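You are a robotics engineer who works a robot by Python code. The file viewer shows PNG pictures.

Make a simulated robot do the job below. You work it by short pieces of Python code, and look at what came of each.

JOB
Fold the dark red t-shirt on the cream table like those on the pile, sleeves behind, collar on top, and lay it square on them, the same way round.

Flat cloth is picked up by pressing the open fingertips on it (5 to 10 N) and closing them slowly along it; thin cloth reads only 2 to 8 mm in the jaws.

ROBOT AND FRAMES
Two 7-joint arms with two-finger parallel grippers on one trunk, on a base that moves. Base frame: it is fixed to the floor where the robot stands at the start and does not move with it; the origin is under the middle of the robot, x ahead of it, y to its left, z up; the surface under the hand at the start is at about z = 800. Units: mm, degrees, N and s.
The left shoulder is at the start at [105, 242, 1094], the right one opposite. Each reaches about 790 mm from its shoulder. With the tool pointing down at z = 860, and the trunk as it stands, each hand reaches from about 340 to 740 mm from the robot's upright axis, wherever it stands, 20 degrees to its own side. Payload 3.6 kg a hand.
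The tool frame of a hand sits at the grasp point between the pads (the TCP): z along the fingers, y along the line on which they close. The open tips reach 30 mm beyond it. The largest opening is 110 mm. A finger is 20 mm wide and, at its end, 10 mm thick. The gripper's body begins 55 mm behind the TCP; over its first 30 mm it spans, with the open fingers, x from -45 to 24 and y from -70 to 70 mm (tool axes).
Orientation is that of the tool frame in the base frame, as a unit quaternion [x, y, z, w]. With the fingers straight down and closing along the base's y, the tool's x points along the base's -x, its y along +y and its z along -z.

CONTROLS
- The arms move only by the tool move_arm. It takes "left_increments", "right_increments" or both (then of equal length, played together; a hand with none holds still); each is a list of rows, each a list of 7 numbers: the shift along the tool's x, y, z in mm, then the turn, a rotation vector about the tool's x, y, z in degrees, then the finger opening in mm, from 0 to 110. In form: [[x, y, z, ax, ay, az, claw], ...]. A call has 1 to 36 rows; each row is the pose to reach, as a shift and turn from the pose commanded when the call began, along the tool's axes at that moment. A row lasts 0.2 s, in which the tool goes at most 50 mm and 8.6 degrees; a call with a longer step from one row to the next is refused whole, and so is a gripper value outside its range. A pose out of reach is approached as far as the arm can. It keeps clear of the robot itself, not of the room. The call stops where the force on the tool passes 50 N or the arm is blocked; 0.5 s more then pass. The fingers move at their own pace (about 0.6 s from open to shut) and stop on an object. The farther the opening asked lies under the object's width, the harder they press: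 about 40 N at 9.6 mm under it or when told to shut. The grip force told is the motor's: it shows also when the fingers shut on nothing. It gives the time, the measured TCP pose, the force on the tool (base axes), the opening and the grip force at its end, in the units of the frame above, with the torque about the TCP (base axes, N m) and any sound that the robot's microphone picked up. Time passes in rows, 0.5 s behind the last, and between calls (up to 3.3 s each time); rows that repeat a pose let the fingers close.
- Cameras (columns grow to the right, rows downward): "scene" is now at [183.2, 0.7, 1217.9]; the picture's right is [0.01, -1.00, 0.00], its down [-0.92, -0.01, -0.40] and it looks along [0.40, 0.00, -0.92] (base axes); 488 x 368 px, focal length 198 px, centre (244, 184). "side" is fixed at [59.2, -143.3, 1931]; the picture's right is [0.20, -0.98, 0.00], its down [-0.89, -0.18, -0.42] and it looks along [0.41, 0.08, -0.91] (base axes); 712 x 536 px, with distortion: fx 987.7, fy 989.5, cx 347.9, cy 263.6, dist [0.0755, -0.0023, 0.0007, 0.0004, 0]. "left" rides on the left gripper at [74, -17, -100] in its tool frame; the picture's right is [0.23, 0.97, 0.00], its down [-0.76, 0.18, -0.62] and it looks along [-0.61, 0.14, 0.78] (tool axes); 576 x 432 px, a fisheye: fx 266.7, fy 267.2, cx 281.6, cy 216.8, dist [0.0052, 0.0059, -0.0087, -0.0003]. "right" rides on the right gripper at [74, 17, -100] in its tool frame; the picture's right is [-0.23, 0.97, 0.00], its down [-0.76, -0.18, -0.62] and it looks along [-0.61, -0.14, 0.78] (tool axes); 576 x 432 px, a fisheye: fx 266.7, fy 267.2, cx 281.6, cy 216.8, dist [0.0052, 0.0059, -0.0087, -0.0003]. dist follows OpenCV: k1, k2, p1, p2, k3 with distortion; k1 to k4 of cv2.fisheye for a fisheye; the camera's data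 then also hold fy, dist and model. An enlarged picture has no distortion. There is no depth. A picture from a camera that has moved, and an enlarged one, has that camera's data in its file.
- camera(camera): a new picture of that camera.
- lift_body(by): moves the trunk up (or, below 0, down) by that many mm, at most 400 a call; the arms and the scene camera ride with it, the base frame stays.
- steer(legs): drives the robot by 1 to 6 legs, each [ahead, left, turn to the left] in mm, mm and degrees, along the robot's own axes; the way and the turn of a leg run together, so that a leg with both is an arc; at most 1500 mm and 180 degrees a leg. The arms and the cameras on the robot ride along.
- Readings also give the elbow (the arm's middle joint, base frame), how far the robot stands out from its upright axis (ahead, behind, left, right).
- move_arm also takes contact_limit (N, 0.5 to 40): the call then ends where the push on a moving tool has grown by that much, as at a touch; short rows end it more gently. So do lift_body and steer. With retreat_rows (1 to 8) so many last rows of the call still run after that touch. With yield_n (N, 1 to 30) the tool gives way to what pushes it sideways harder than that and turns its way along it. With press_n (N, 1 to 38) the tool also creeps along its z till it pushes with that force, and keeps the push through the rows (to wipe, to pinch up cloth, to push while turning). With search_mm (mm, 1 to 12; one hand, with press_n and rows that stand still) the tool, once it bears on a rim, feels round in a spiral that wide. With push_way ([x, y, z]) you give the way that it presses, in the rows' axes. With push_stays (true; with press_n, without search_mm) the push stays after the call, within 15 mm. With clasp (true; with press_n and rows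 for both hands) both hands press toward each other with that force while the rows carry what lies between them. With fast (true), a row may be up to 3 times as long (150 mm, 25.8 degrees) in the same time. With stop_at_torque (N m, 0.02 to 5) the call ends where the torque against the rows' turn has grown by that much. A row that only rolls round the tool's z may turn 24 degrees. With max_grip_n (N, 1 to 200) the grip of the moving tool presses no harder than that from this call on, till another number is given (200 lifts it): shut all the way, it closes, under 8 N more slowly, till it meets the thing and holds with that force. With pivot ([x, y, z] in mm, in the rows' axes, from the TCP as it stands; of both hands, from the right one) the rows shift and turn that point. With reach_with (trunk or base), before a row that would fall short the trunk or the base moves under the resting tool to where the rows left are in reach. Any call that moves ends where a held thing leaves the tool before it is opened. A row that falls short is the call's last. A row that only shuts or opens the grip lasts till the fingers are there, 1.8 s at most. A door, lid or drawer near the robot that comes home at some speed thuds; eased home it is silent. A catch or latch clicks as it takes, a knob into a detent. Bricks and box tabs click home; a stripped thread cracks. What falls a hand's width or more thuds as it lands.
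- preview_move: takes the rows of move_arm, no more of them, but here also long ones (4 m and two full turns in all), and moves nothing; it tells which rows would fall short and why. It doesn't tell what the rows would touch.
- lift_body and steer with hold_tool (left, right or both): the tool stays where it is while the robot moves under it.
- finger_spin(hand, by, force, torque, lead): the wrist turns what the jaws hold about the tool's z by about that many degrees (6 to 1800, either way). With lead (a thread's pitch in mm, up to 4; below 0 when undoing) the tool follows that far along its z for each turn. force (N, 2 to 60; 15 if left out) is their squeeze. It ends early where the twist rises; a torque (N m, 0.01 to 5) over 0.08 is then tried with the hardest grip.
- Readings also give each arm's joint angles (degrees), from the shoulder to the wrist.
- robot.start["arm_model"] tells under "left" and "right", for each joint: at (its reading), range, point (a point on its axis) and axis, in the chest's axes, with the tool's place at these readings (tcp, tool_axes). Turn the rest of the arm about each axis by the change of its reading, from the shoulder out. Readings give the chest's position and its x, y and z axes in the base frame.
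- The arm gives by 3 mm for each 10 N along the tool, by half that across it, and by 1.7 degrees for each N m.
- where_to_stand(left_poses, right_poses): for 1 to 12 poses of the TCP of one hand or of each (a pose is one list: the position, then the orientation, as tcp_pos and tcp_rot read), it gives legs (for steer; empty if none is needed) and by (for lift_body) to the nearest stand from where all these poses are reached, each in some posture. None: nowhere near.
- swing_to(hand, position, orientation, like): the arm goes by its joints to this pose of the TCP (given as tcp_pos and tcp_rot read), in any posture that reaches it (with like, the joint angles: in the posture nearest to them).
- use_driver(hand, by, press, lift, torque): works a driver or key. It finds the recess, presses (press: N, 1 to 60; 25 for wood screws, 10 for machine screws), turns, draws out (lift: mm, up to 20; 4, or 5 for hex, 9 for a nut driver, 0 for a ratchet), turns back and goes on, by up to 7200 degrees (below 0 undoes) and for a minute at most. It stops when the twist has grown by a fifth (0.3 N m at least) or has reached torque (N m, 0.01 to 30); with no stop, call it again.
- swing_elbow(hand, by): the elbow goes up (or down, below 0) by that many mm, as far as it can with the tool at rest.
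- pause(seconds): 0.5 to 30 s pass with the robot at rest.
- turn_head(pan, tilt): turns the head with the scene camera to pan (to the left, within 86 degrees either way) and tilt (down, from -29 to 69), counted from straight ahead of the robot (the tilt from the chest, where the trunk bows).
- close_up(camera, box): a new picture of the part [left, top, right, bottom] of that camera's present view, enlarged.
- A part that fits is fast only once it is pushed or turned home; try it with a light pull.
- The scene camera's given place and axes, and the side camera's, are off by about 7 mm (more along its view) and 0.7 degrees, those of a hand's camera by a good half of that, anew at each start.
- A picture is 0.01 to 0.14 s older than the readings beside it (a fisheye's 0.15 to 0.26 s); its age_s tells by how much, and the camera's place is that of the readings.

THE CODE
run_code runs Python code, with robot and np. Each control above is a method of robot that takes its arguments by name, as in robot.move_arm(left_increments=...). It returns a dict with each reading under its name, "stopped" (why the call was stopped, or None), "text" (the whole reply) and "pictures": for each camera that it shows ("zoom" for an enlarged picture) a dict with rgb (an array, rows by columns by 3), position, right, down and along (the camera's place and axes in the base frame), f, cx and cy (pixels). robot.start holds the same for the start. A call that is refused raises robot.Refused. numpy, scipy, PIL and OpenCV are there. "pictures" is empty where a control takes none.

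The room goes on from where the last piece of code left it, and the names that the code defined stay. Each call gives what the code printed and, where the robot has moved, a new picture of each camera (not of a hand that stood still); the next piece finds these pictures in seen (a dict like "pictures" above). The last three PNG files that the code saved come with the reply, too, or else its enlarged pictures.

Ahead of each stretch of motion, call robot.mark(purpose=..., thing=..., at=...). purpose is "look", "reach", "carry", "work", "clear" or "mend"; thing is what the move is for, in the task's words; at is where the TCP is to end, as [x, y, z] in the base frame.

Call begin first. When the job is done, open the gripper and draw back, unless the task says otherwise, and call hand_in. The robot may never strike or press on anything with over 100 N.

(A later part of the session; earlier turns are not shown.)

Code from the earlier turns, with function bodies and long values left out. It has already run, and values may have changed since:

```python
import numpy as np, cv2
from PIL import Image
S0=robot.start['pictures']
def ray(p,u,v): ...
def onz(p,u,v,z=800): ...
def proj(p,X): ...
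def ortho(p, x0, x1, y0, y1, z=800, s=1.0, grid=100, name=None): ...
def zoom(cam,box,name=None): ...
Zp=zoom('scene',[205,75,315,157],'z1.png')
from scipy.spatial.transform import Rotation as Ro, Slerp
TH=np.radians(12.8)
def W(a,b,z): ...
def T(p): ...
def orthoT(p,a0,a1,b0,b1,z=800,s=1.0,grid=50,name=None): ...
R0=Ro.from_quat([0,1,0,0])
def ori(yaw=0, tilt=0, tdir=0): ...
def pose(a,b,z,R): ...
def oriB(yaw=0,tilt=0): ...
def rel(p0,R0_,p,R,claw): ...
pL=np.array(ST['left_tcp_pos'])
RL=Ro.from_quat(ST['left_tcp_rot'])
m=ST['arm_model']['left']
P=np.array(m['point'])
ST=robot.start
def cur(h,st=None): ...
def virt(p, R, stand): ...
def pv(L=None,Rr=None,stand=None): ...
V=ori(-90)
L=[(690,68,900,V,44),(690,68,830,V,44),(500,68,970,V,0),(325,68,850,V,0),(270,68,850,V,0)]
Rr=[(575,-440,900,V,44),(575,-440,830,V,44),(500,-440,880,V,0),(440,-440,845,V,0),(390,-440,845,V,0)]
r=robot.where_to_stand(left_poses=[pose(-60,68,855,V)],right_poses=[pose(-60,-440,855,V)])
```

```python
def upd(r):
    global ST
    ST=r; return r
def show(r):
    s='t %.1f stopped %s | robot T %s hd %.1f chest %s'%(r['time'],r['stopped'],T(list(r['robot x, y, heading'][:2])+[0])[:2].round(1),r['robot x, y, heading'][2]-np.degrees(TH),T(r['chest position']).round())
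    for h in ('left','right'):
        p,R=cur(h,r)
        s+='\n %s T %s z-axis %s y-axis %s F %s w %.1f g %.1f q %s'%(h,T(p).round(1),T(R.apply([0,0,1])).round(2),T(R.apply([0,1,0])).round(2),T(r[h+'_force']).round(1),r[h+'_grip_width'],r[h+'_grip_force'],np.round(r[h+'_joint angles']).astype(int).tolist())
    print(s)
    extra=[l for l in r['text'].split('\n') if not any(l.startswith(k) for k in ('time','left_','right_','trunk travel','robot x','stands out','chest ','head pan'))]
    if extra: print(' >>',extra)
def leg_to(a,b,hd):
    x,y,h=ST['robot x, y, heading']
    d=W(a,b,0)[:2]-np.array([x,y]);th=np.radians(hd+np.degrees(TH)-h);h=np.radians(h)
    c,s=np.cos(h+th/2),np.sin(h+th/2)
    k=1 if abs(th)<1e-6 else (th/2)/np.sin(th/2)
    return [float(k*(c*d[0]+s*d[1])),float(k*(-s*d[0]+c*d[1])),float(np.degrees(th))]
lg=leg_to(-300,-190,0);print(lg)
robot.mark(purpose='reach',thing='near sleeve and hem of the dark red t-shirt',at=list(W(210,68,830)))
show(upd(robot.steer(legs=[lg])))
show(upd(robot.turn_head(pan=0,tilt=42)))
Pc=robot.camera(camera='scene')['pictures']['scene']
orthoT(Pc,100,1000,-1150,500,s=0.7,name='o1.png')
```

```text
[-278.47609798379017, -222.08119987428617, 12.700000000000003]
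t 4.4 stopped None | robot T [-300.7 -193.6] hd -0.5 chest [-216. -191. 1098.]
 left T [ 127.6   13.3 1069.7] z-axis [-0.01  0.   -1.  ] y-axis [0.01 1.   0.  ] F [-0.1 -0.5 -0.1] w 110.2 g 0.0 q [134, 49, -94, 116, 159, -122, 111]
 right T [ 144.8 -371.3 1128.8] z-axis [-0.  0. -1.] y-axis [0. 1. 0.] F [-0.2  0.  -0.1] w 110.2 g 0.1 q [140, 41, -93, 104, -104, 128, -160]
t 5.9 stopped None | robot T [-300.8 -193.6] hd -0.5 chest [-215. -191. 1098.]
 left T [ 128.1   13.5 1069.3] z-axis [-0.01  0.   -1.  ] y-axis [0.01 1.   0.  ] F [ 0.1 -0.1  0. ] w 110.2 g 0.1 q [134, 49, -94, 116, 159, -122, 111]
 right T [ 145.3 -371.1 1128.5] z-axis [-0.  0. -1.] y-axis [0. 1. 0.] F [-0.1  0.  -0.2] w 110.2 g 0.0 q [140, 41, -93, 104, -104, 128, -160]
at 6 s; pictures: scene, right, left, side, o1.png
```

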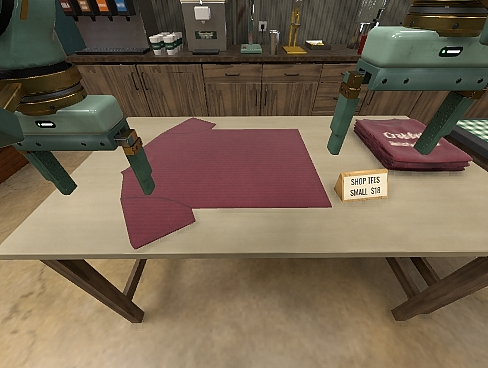

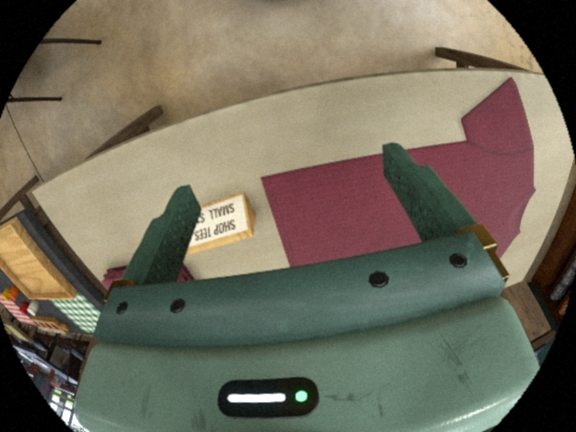

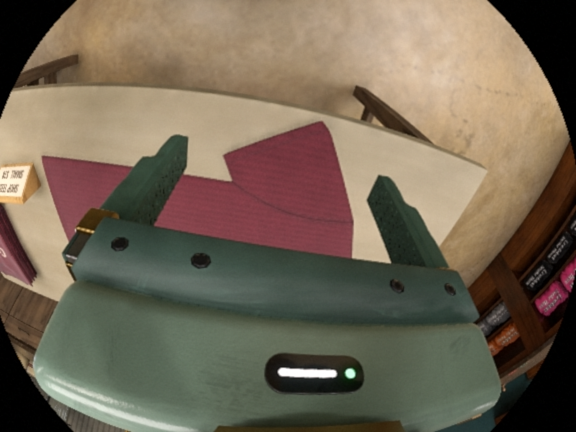

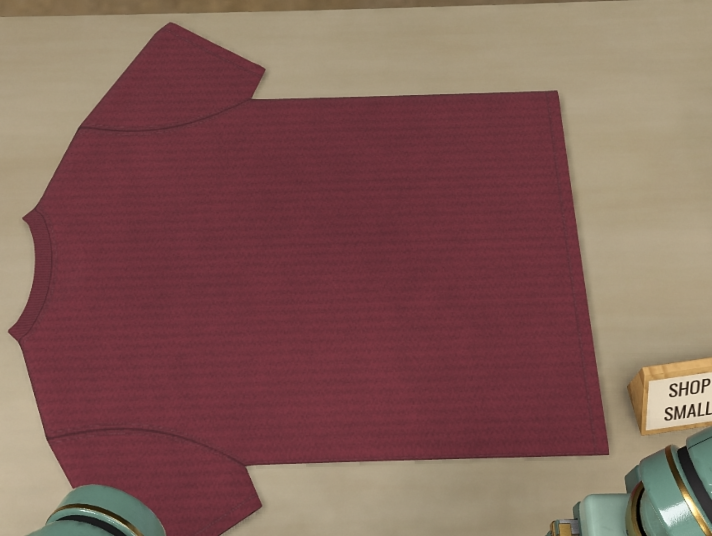

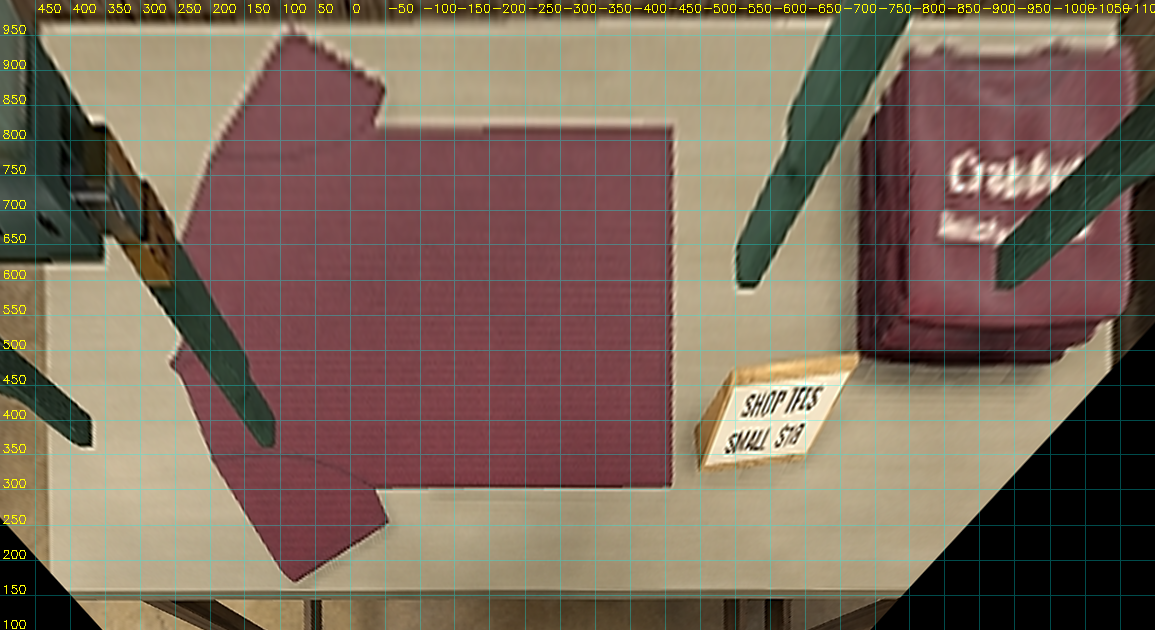

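```python
for uv in ((140,321),(398,319),(130,321),(408,319)):
    print('foot',T(onz(Pc,*uv,z=0)).round())
Zq=zoom('scene',[345,100,485,190],'z1.png')
a=orthoT(seen['left'],120,420,-150,300,z=803,s=1.5)
b=orthoT(seen['right'],120,420,-650,-200,z=803,s=1.5)
c=orthoT(seen['side'],120,420,-150,300,z=803,s=1.5)
d=orthoT(seen['side'],120,420,-650,-200,z=803,s=1.5)
Image.fromarray(np.vstack([np.hstack([a,b]),np.hstack([c,d])])).save('o1.png')
a=orthoT(Zp,420,880,-1080,-660,z=845,s=1.5);b=orthoT(Zq,420,880,-1080,-660,z=845,s=1.5)
Image.fromarray(np.hstack([a,b])).save('o2.png')
SIDE0=seen['side']
```

```text
foot [207. 363.   0.]
foot [  209. -1022.     0.]
foot [207. 416.   0.]
foot [  208. -1076.     0.]
at 6 s; pictures: z1.png, o1.png, o2.png
```

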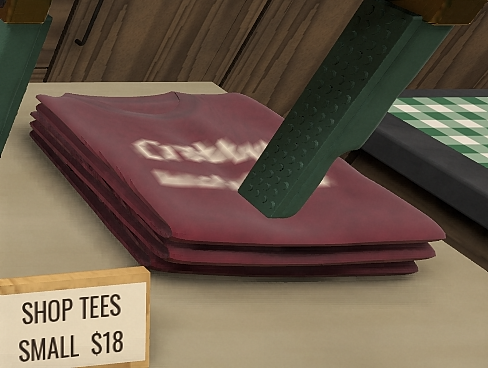

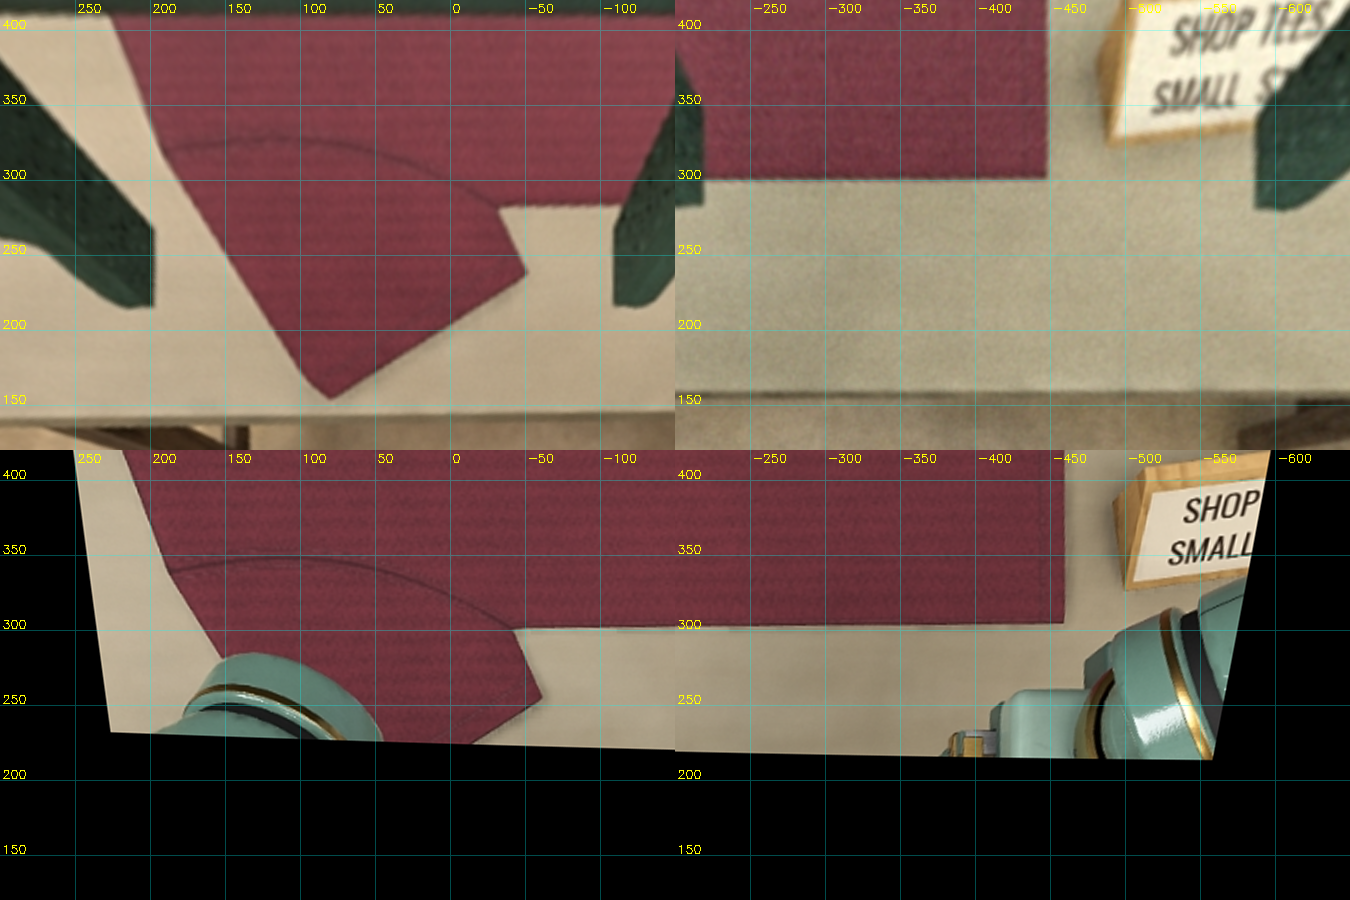

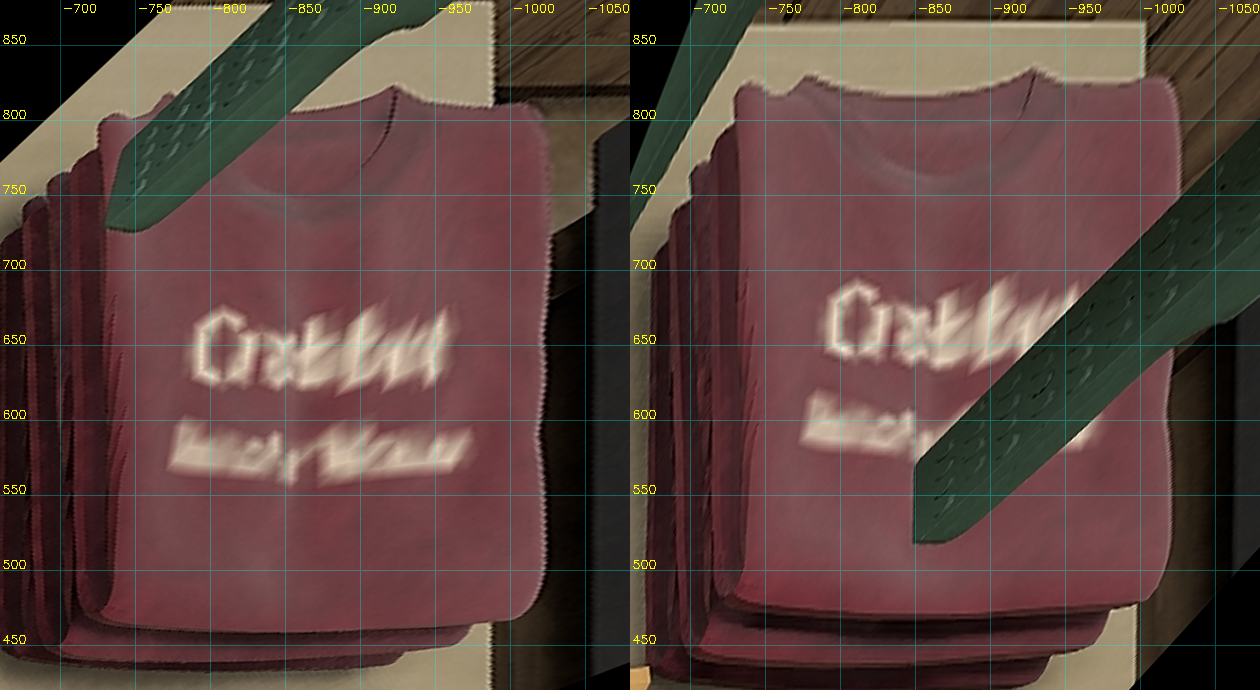

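```python
from scipy.interpolate import PchipInterpolator
def path(h,ws,ts,n,ease=True):
    # ws: waypoints (a,b,z,R,claw) at fractions ts; returns n rows
    p0,r0=cur(h)
    c0=CL[h]
    P=np.array([p0]+[W(*w[:3]) for w in ws]);tt=np.array([0]+list(ts),float)
    Rs=Ro.concatenate([r0]+[w[3] for w in ws]);C=np.array([c0]+[w[4] for w in ws],float)
    u=np.arange(1,n+1)/n
    if ease: u=0.5*u+0.5*(0.5-0.5*np.cos(np.pi*u))
    u=np.clip(u,0,1)
    f=PchipInterpolator(tt,P);sl=Slerp(tt,Rs)
    return [rel(p0,r0,f(x),sl(x),float(np.interp(x,tt,C))) for x in u]
def maxstep(rows):
    a=np.vstack([np.zeros(7),rows]);d=np.linalg.norm(np.diff(a[:,:3],axis=0),axis=1).max()
    R=Ro.from_rotvec(np.radians(a[:,3:6]));an=np.degrees((R[:-1].inv()*R[1:]).magnitude()).max()
    return d,an
CL={'left':110,'right':110}
def plan(L=None,Rr=None,ts=None,vmax=42,wmax=8.0,nmin=1,ease=True):
    for n in range(nmin,37):
        kw={}
        for h,ws in (('left',L),('right',Rr)):
            if ws is not None: kw[h+'_increments']=path(h,ws,ts if ts is not None else np.arange(1,len(ws)+1)/len(ws),n,ease)
        ms=np.array([maxstep(v) for v in kw.values()]).max(0)
        if ms[0]<=vmax and ms[1]<=wmax: return kw
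    raise Exception('too long %s'%ms)
def run(kw,check=True,**opt):
    if check:
        t=robot.preview_move(**kw)['text']
        if 'every row is in reach' not in t:
            print('PREVIEW:',t);raise Exception('not in reach')
    r=upd(robot.move_arm(**kw,**opt))
    for h in CL:
        if h+'_increments' in kw: CL[h]=kw[h+'_increments'][-1][6]
    show(r);return r
HIST=[dict(S0),dict(seen)]
kw=plan([(200,72,875,V,46)],[(330,-432,875,V,46)])
print(len(kw['left_increments']))
r=run(kw)
a=orthoT(r['pictures']['left'],120,360,-50,200,z=803,s=2.5,grid=25)
b=orthoT(r['pictures']['right'],230,470,-560,-310,z=803,s=2.5,grid=25)
Image.fromarray(np.hstack([a,b])).save('o1.png')
```

```text
15
t 10.3 stopped None | robot T [-300.7 -193.6] hd -0.5 chest [-215. -191. 1097.]
 left T [199.   72.3 876.4] z-axis [-0.  0. -1.] y-axis [ 1. -0. -0.] F [-0.  -0.1 -0.3] w 45.0 g 0.1 q [84, 54, -70, 109, 122, -121, 5]
 right T [ 329.  -432.5  876.4] z-axis [-0.  0. -1.] y-axis [ 1.  0. -0.] F [0. 0. 0.] w 45.0 g 0.1 q [104, 33, -95, 69, -121, 103, -86]
 >> ["left joints allow a turn about the tool's z of: [200.0, -180.0]", "right joints allow a turn about the tool's z of: [270.0, -90.0]"]
Traceback (most recent call last):
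  File "code11", line 40, in <module>
    a=orthoT(r['pictures']['left'],120,360,-50,200,z=803,s=2.5,grid=25)
             ~~~~~~~~~~~~~^^^^^^^^
KeyError: 'left'
at 10 s; pictures: scene, right, left, side
```

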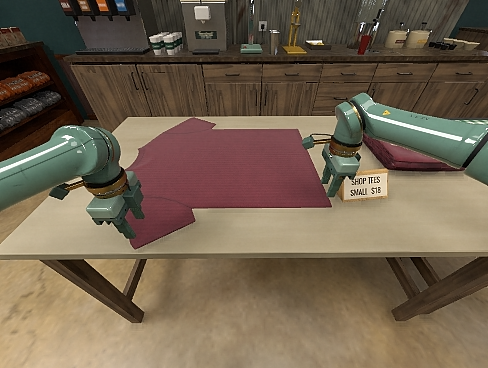

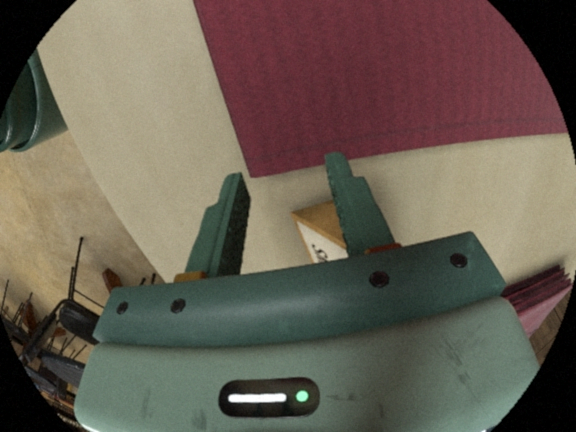

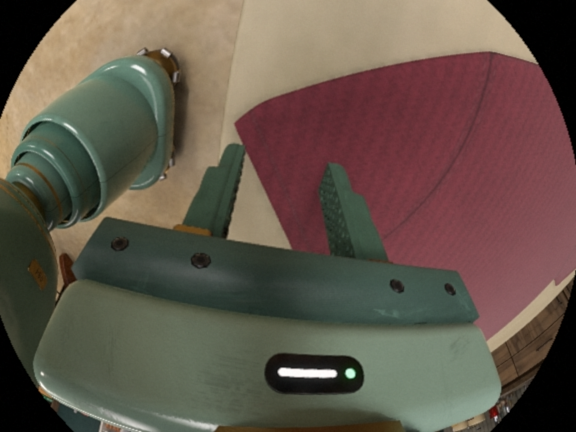

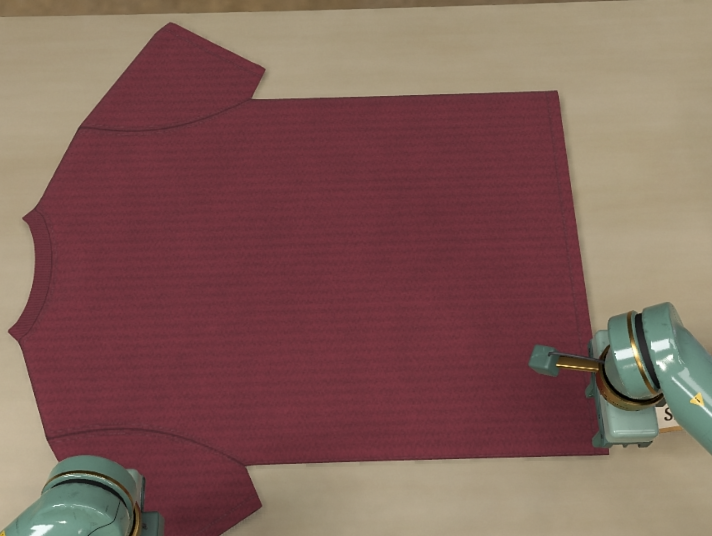

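```python
HIST.append(dict(seen))
a=orthoT(seen['left'],120,360,-50,200,z=803,s=2.5,grid=25)
b=orthoT(seen['right'],230,470,-560,-310,z=803,s=2.5,grid=25)
Image.fromarray(np.hstack([a,b])).save('o1.png')
def tips(h,st=None):
    st=st or ST
    p,R=cur(h,st);w=st[h+'_grip_width']/2
    return np.array([p+R.apply([x,s*(w+d),30]) for s in(-1,1) for x,d in((10,0),(10,10),(-10,10),(-10,0))])
ims=[]
for h,box in (('left',[200,100,380,235]),('right',[200,110,380,245])):
    z=zoom(h,box);im=z['rgb'].copy()
    for u,v in proj(z,tips(h)): cv2.circle(im,(int(u),int(v)),2,(255,255,0),-1)
    ims.append(im)
Image.fromarray(np.hstack(ims)).save('z1.png')
```

```text
at 10 s; pictures: o1.png, z1.png
```

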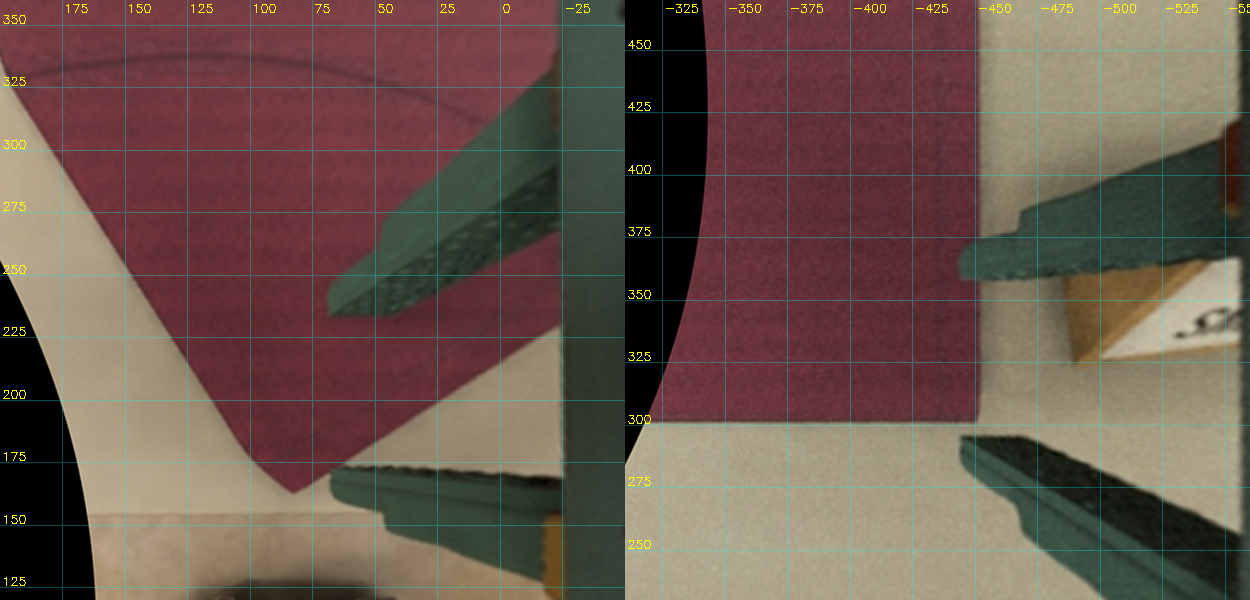

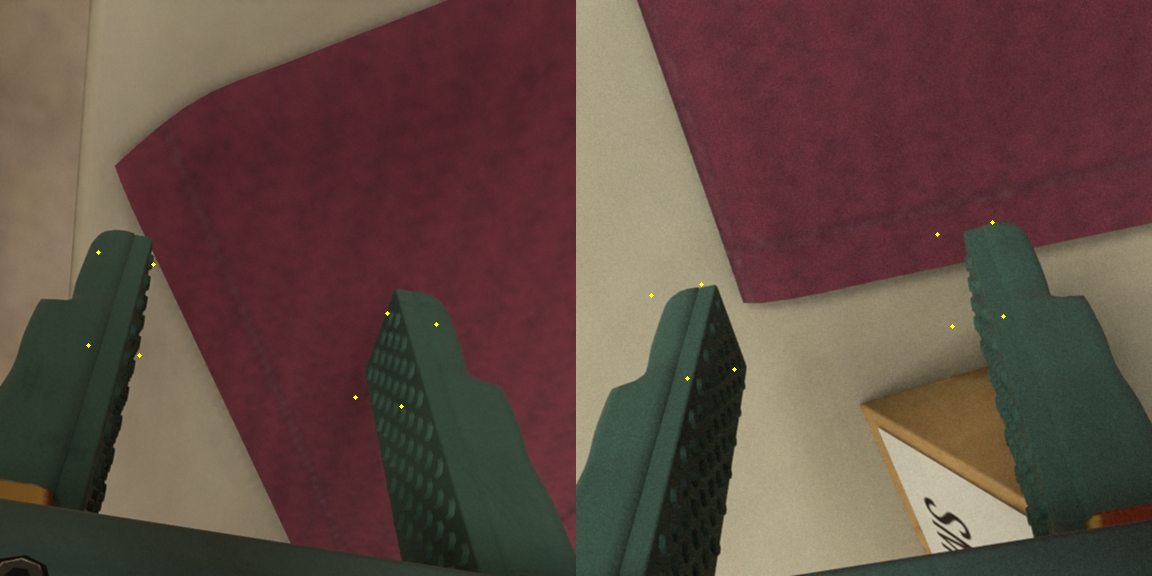

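```python
r=run(plan([(202,74,843,V,46)],[(328,-433,843,V,46)],vmax=15))
rows=[[0,0,0,0,0,0,46]]*7
r=run(dict(left_increments=rows,right_increments=rows),press_n=7)
```

```text
t 11.2 stopped None | robot T [-300.7 -193.6] hd -0.5 chest [-215. -191. 1097.]
 left T [202.2  73.8 841.9] z-axis [-0.  0. -1.] y-axis [ 1.  0. -0.] F [-0.  -0.2 -0.2] w 45.0 g 0.1 q [79, 53, -69, 108, 115, -117, 1]
 right T [ 328.4 -433.   842.7] z-axis [ 0.   -0.01 -1.  ] y-axis [1. 0. 0.] F [ 0.1  0.1 -0.2] w 45.0 g 0.0 q [100, 33, -95, 69, -122, 99, -84]
 >> ["left joints allow a turn about the tool's z of: [190.0, -180.0]", "right joints allow a turn about the tool's z of: [270.0, -90.0]"]
t 12.8 stopped None | robot T [-300.7 -193.6] hd -0.5 chest [-216. -191. 1098.]
 left T [202.3  74.2 832.1] z-axis [-0. -0. -1.] y-axis [ 1.  0. -0.] F [0.4 0.3 8. ] w 45.0 g 0.0 q [77, 52, -69, 107, 113, -116, 0]
 right T [ 328.6 -432.8  831.3] z-axis [ 0.01 -0.01 -1.  ] y-axis [ 1.   -0.    0.01] F [-0.9 -1.1  8.4] w 45.0 g 0.1 q [98, 32, -95, 68, -122, 98, -83]
 >> ["left joints allow a turn about the tool's z of: [190.0, -180.0]", "right joints allow a turn about the tool's z of: [270.0, -90.0]"]
at 13 s; pictures: scene, right, left, side
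```

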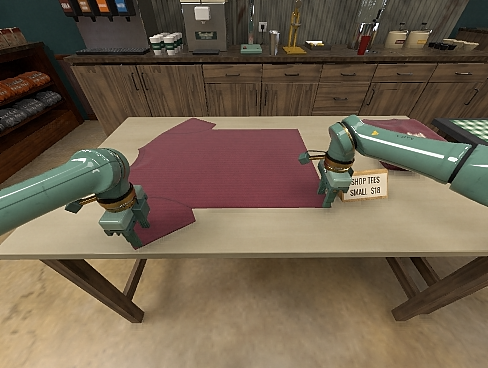

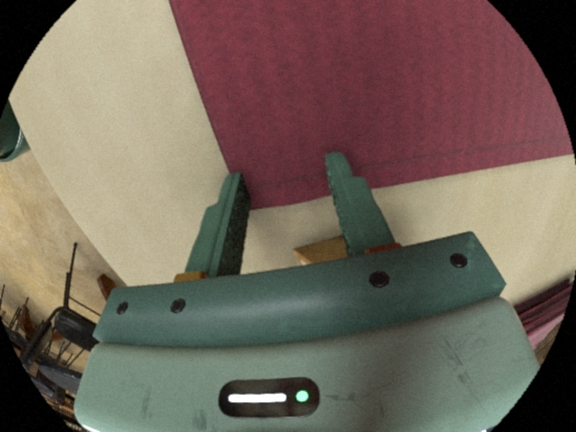

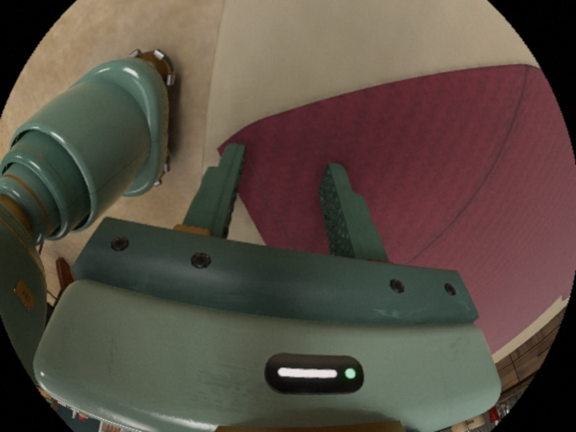

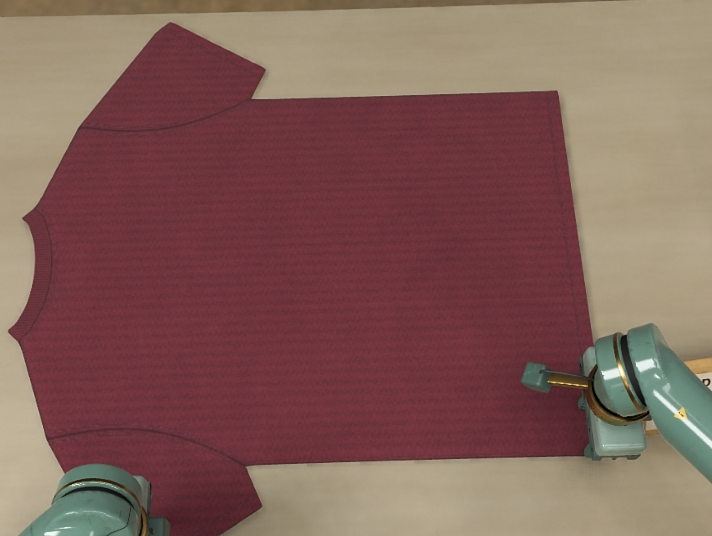

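```python
HIST.append(dict(seen))
rows=[[0,0,0,0,0,0,c] for c in (41,36,31,26,21,16,11,5,0,0)]
r=run(dict(left_increments=rows,right_increments=rows),press_n=7)
ims=[zoom(h,box)['rgb'] for h,box in (('left',[180,80,400,245]),('right',[180,90,400,255]))]
Image.fromarray(np.hstack(ims)).save('z1.png')
```

```text
t 21.6 stopped None | robot T [-300.7 -193.6] hd -0.5 chest [-216. -191. 1098.]
 left T [202.   73.6 832.2] z-axis [ 0.  0. -1.] y-axis [1. 0. 0.] F [-0.4 -0.2  7.1] w 3.2 g 40.6 q [78, 52, -69, 107, 113, -116, 0]
 right T [ 328.3 -432.5  831.5] z-axis [ 0.01 -0.   -1.  ] y-axis [1.   0.   0.01] F [0.7 0.9 6.5] w 4.3 g 28.1 q [98, 32, -95, 69, -122, 97, -83]
 >> ["left joints allow a turn about the tool's z of: [190.0, -180.0]", "right joints allow a turn about the tool's z of: [270.0, -90.0]"]
at 22 s; pictures: scene, right, left, side, z1.png
```

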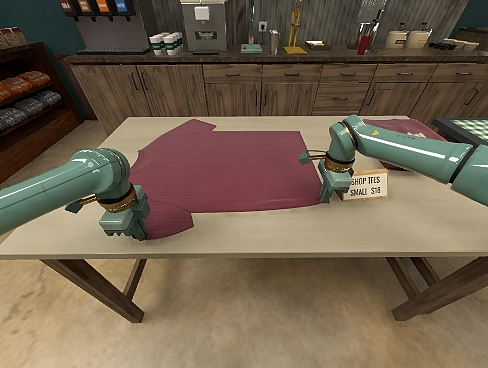

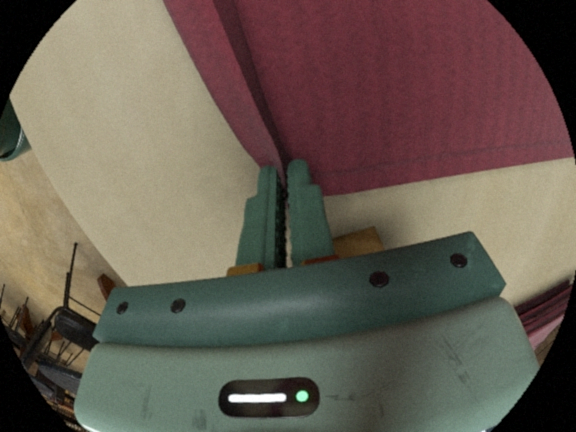

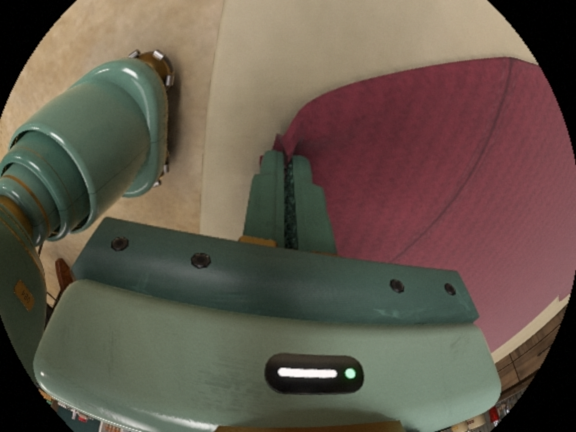

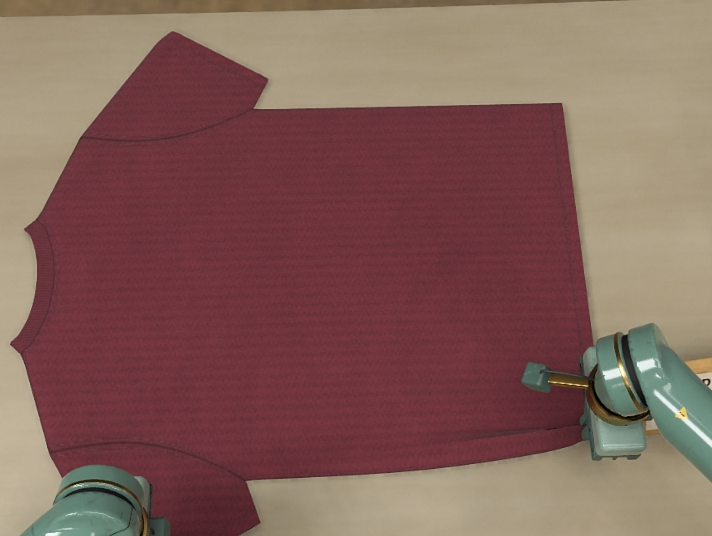

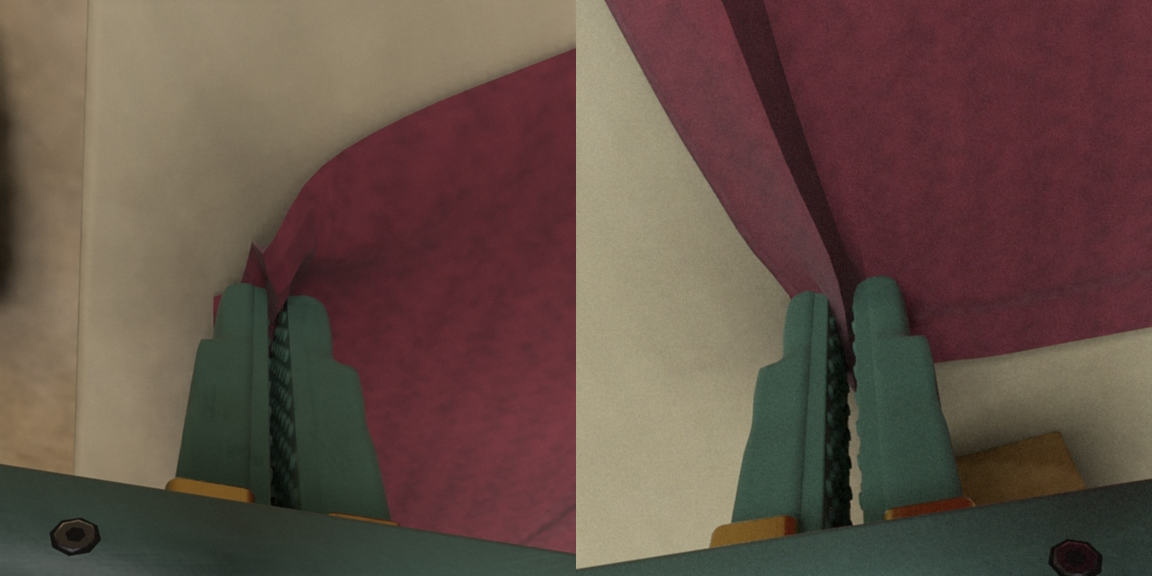

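```python
robot.mark(purpose='work',thing='draw the dark red t-shirt nearer by its near side, to fold it',at=list(W(14,74,856)))
kw=plan([(180,74,850,ori(-90,2,180),0),(14,74,854,ori(-90,14,180),0)],[(306,-432.5,850,V,0),(140,-432.5,855,V,0)],ts=[0.2,1],vmax=24)
print(len(kw['left_increments']))
r=run(kw)
Ps=robot.camera(camera='side')['pictures']['side'];Pc=robot.camera(camera='scene')['pictures']['scene']
a=orthoT(Ps,0,800,-560,340,z=803,s=1.2,name='o1.png')
a=orthoT(Pc,0,800,-560,340,z=803,s=1.2,name='o2.png')
```

```text
12
t 24.5 stopped None | robot T [-300.7 -193.6] hd -0.5 chest [-215. -191. 1098.]
 left T [ 13.9  73.7 850.7] z-axis [-0.25 -0.   -0.97] y-axis [ 0.97  0.   -0.25] F [ 0.6 -0.4 -0.1] w 2.9 g 39.3 q [79, 70, -76, 140, 129, -117, 19]
 right T [ 140.2 -432.2  852.2] z-axis [-0. -0. -1.] y-axis [ 1.  0. -0.] F [ 0.2  0.4 -0.3] w 4.3 g 28.1 q [99, 57, -95, 122, -128, 102, -56]
 >> ["left joints allow a turn about the tool's z of: [220.0, -160.0]", "right joints allow a turn about the tool's z of: [250.0, -120.0]"]
at 25 s; pictures: scene, right, left, side, o1.png, o2.png
```

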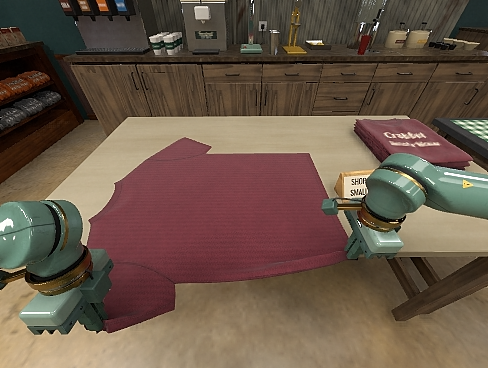

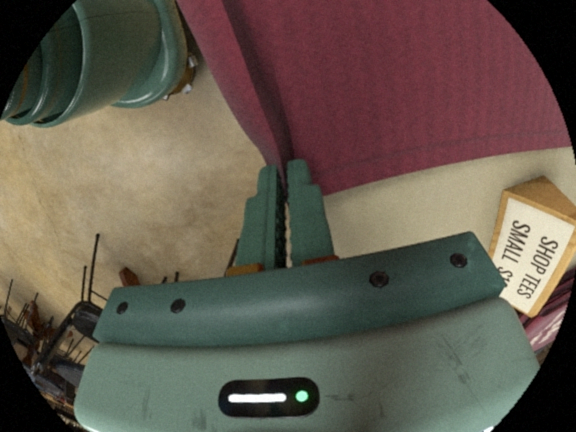

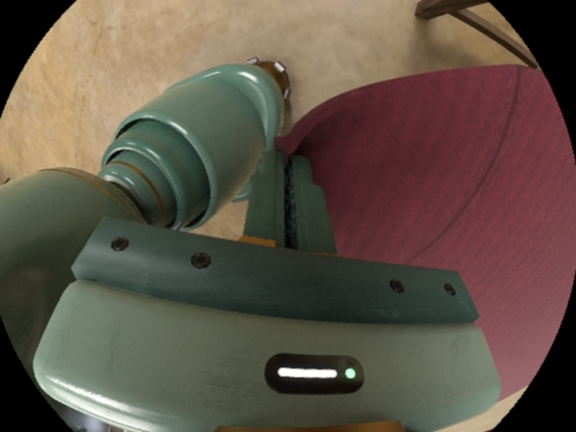

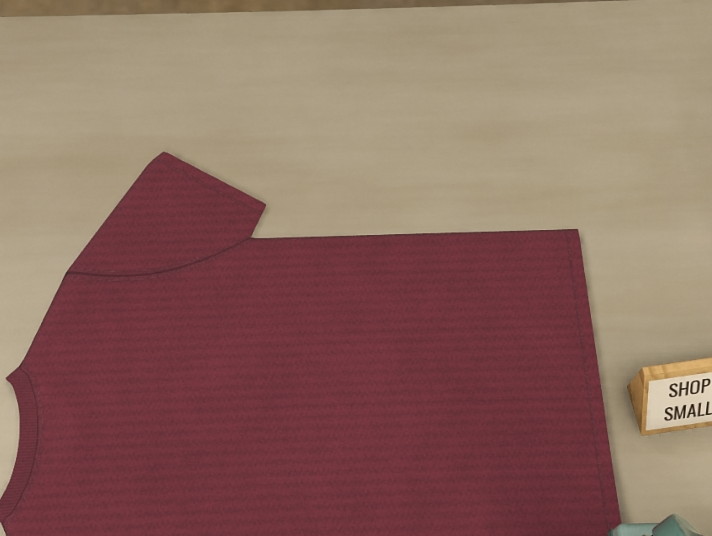

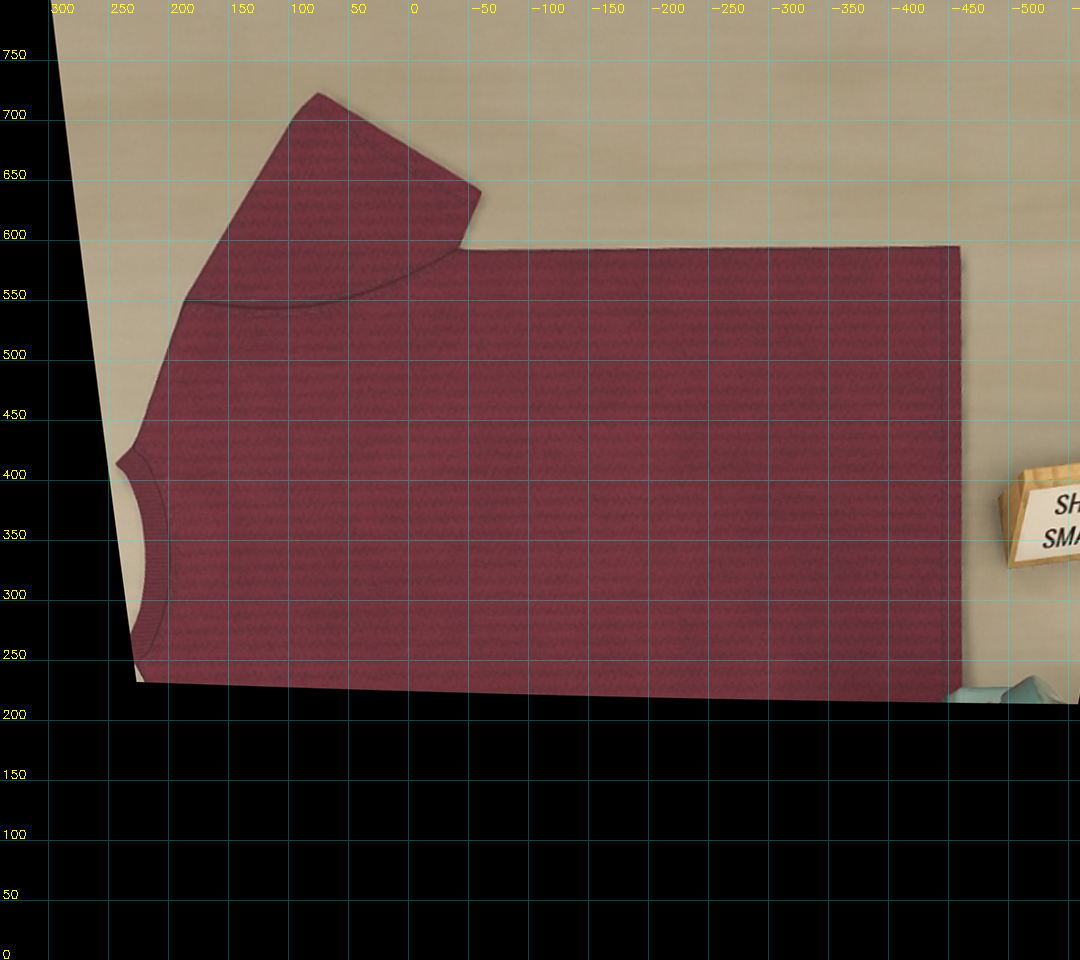

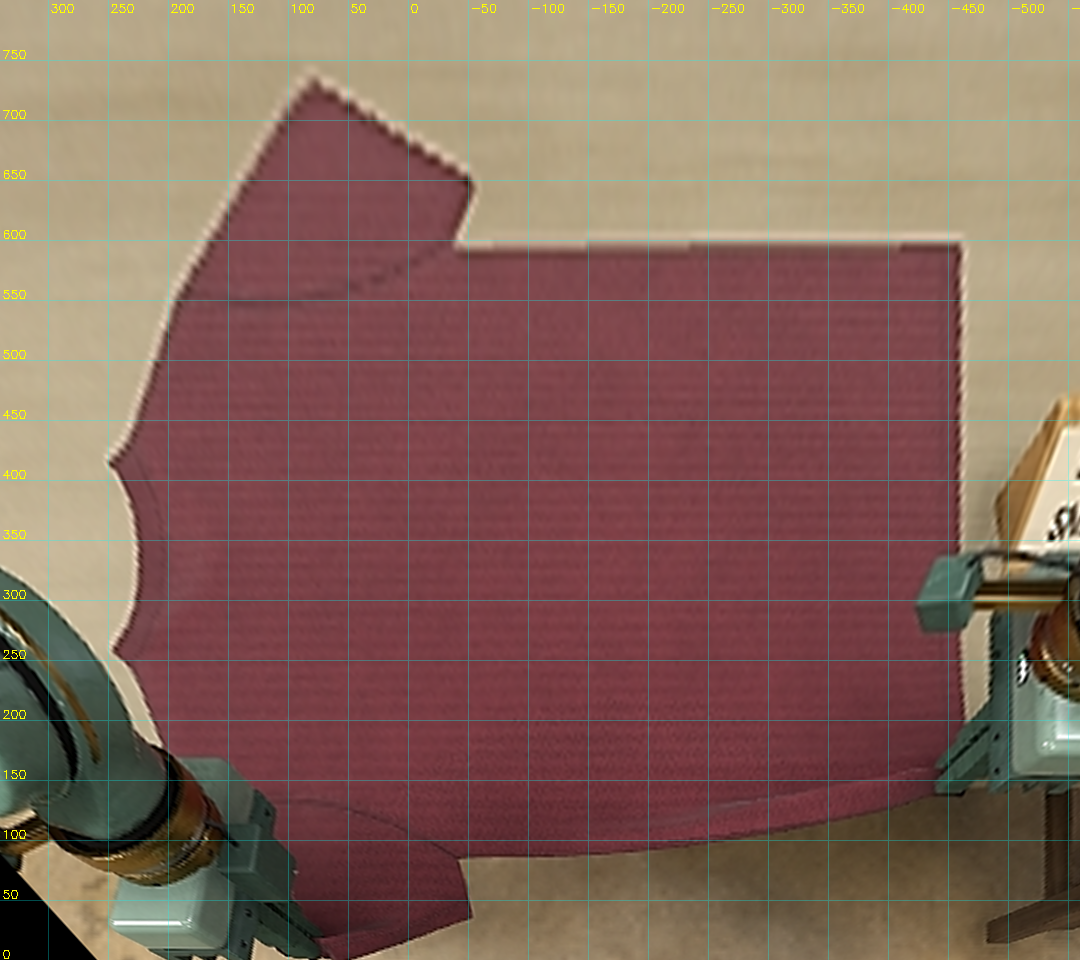

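```python
def tipw(a,b,z,R,c):
    p=T(W(a,b,z)-R.apply([0,0,30]));return (p[0],p[1],p[2],R,c)
def tip(h):
    p,R=cur(h);return T(p+R.apply([0,0,30]))
print(tip('left'),tip('right'))
def arc(h,aend,bend,zend,H,t0,t1,yaw=-90,N=12,tdir=180):
    s=tip(h);ws=[]
    for i in range(1,N+1):
        f=i/N;ph=np.pi*f;g=(1-np.cos(ph))/2
        ws.append(tipw(s[0]+(aend-s[0])*g,s[1]+(bend-s[1])*g,s[2]+(zend-s[2])*g+H*np.sin(ph),ori(yaw,t0+(t1-t0)*f,tdir),0))
    return ws
robot.mark(purpose='work',thing='fold the near side and sleeve of the t-shirt over its back',at=list(W(364,74,846)))
kw=plan(arc('left',359,74,817,140,14,10),arc('right',232,-432.5,818,34,0,35),vmax=30)
print(len(kw['left_increments']))
r=run(kw)
def looks(a0=100,a1=760,b0=-560,b1=340,s=1.2,z=805):
    Ps=robot.camera(camera='side')['pictures']['side'];Pc=robot.camera(camera='scene')['pictures']['scene']
    orthoT(Ps,a0,a1,b0,b1,z=z,s=s,name='o1.png')
    uv=proj(Pc,[W(a,b,z) for a in (a0,a1) for b in (b0,b1)])
    box=[int(max(0,np.nanmin(uv[:,0]))),int(max(0,np.nanmin(uv[:,1]))),int(min(488,np.nanmax(uv[:,0]))),int(min(368,np.nanmax(uv[:,1])))]
    Z=zoom('scene',box)
    orthoT(Z,a0,a1,b0,b1,z=z,s=s,name='o2.png')
    return Ps,Z
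looks();
```

```text
[  6.49364013  73.6256593  821.61936891] [ 140.13596698 -432.28330438  822.20024008]
24
t 30.7 stopped None | robot T [-300.8 -193.6] hd -0.5 chest [-215. -191. 1098.]
 left T [364.8  73.9 847.5] z-axis [-0.17  0.   -0.99] y-axis [ 0.99 -0.   -0.17] F [ 0.1 -0.   0.2] w 2.9 g 40.0 q [93, 15, -67, 29, 113, -124, -35]
 right T [ 250.1 -433.6  842. ] z-axis [-0.58  0.01 -0.82] y-axis [ 0.82 -0.01 -0.58] F [-0.5  0.5 -0.4] w 4.0 g 26.8 q [103, 24, -111, 52, -109, 131, -111]
 >> ["left joints allow a turn about the tool's z of: [140.0, -210.0]", "right joints allow a turn about the tool's z of: [300.0, -60.0]"]
at 31 s; pictures: scene, right, left, side, o1.png, o2.png
```

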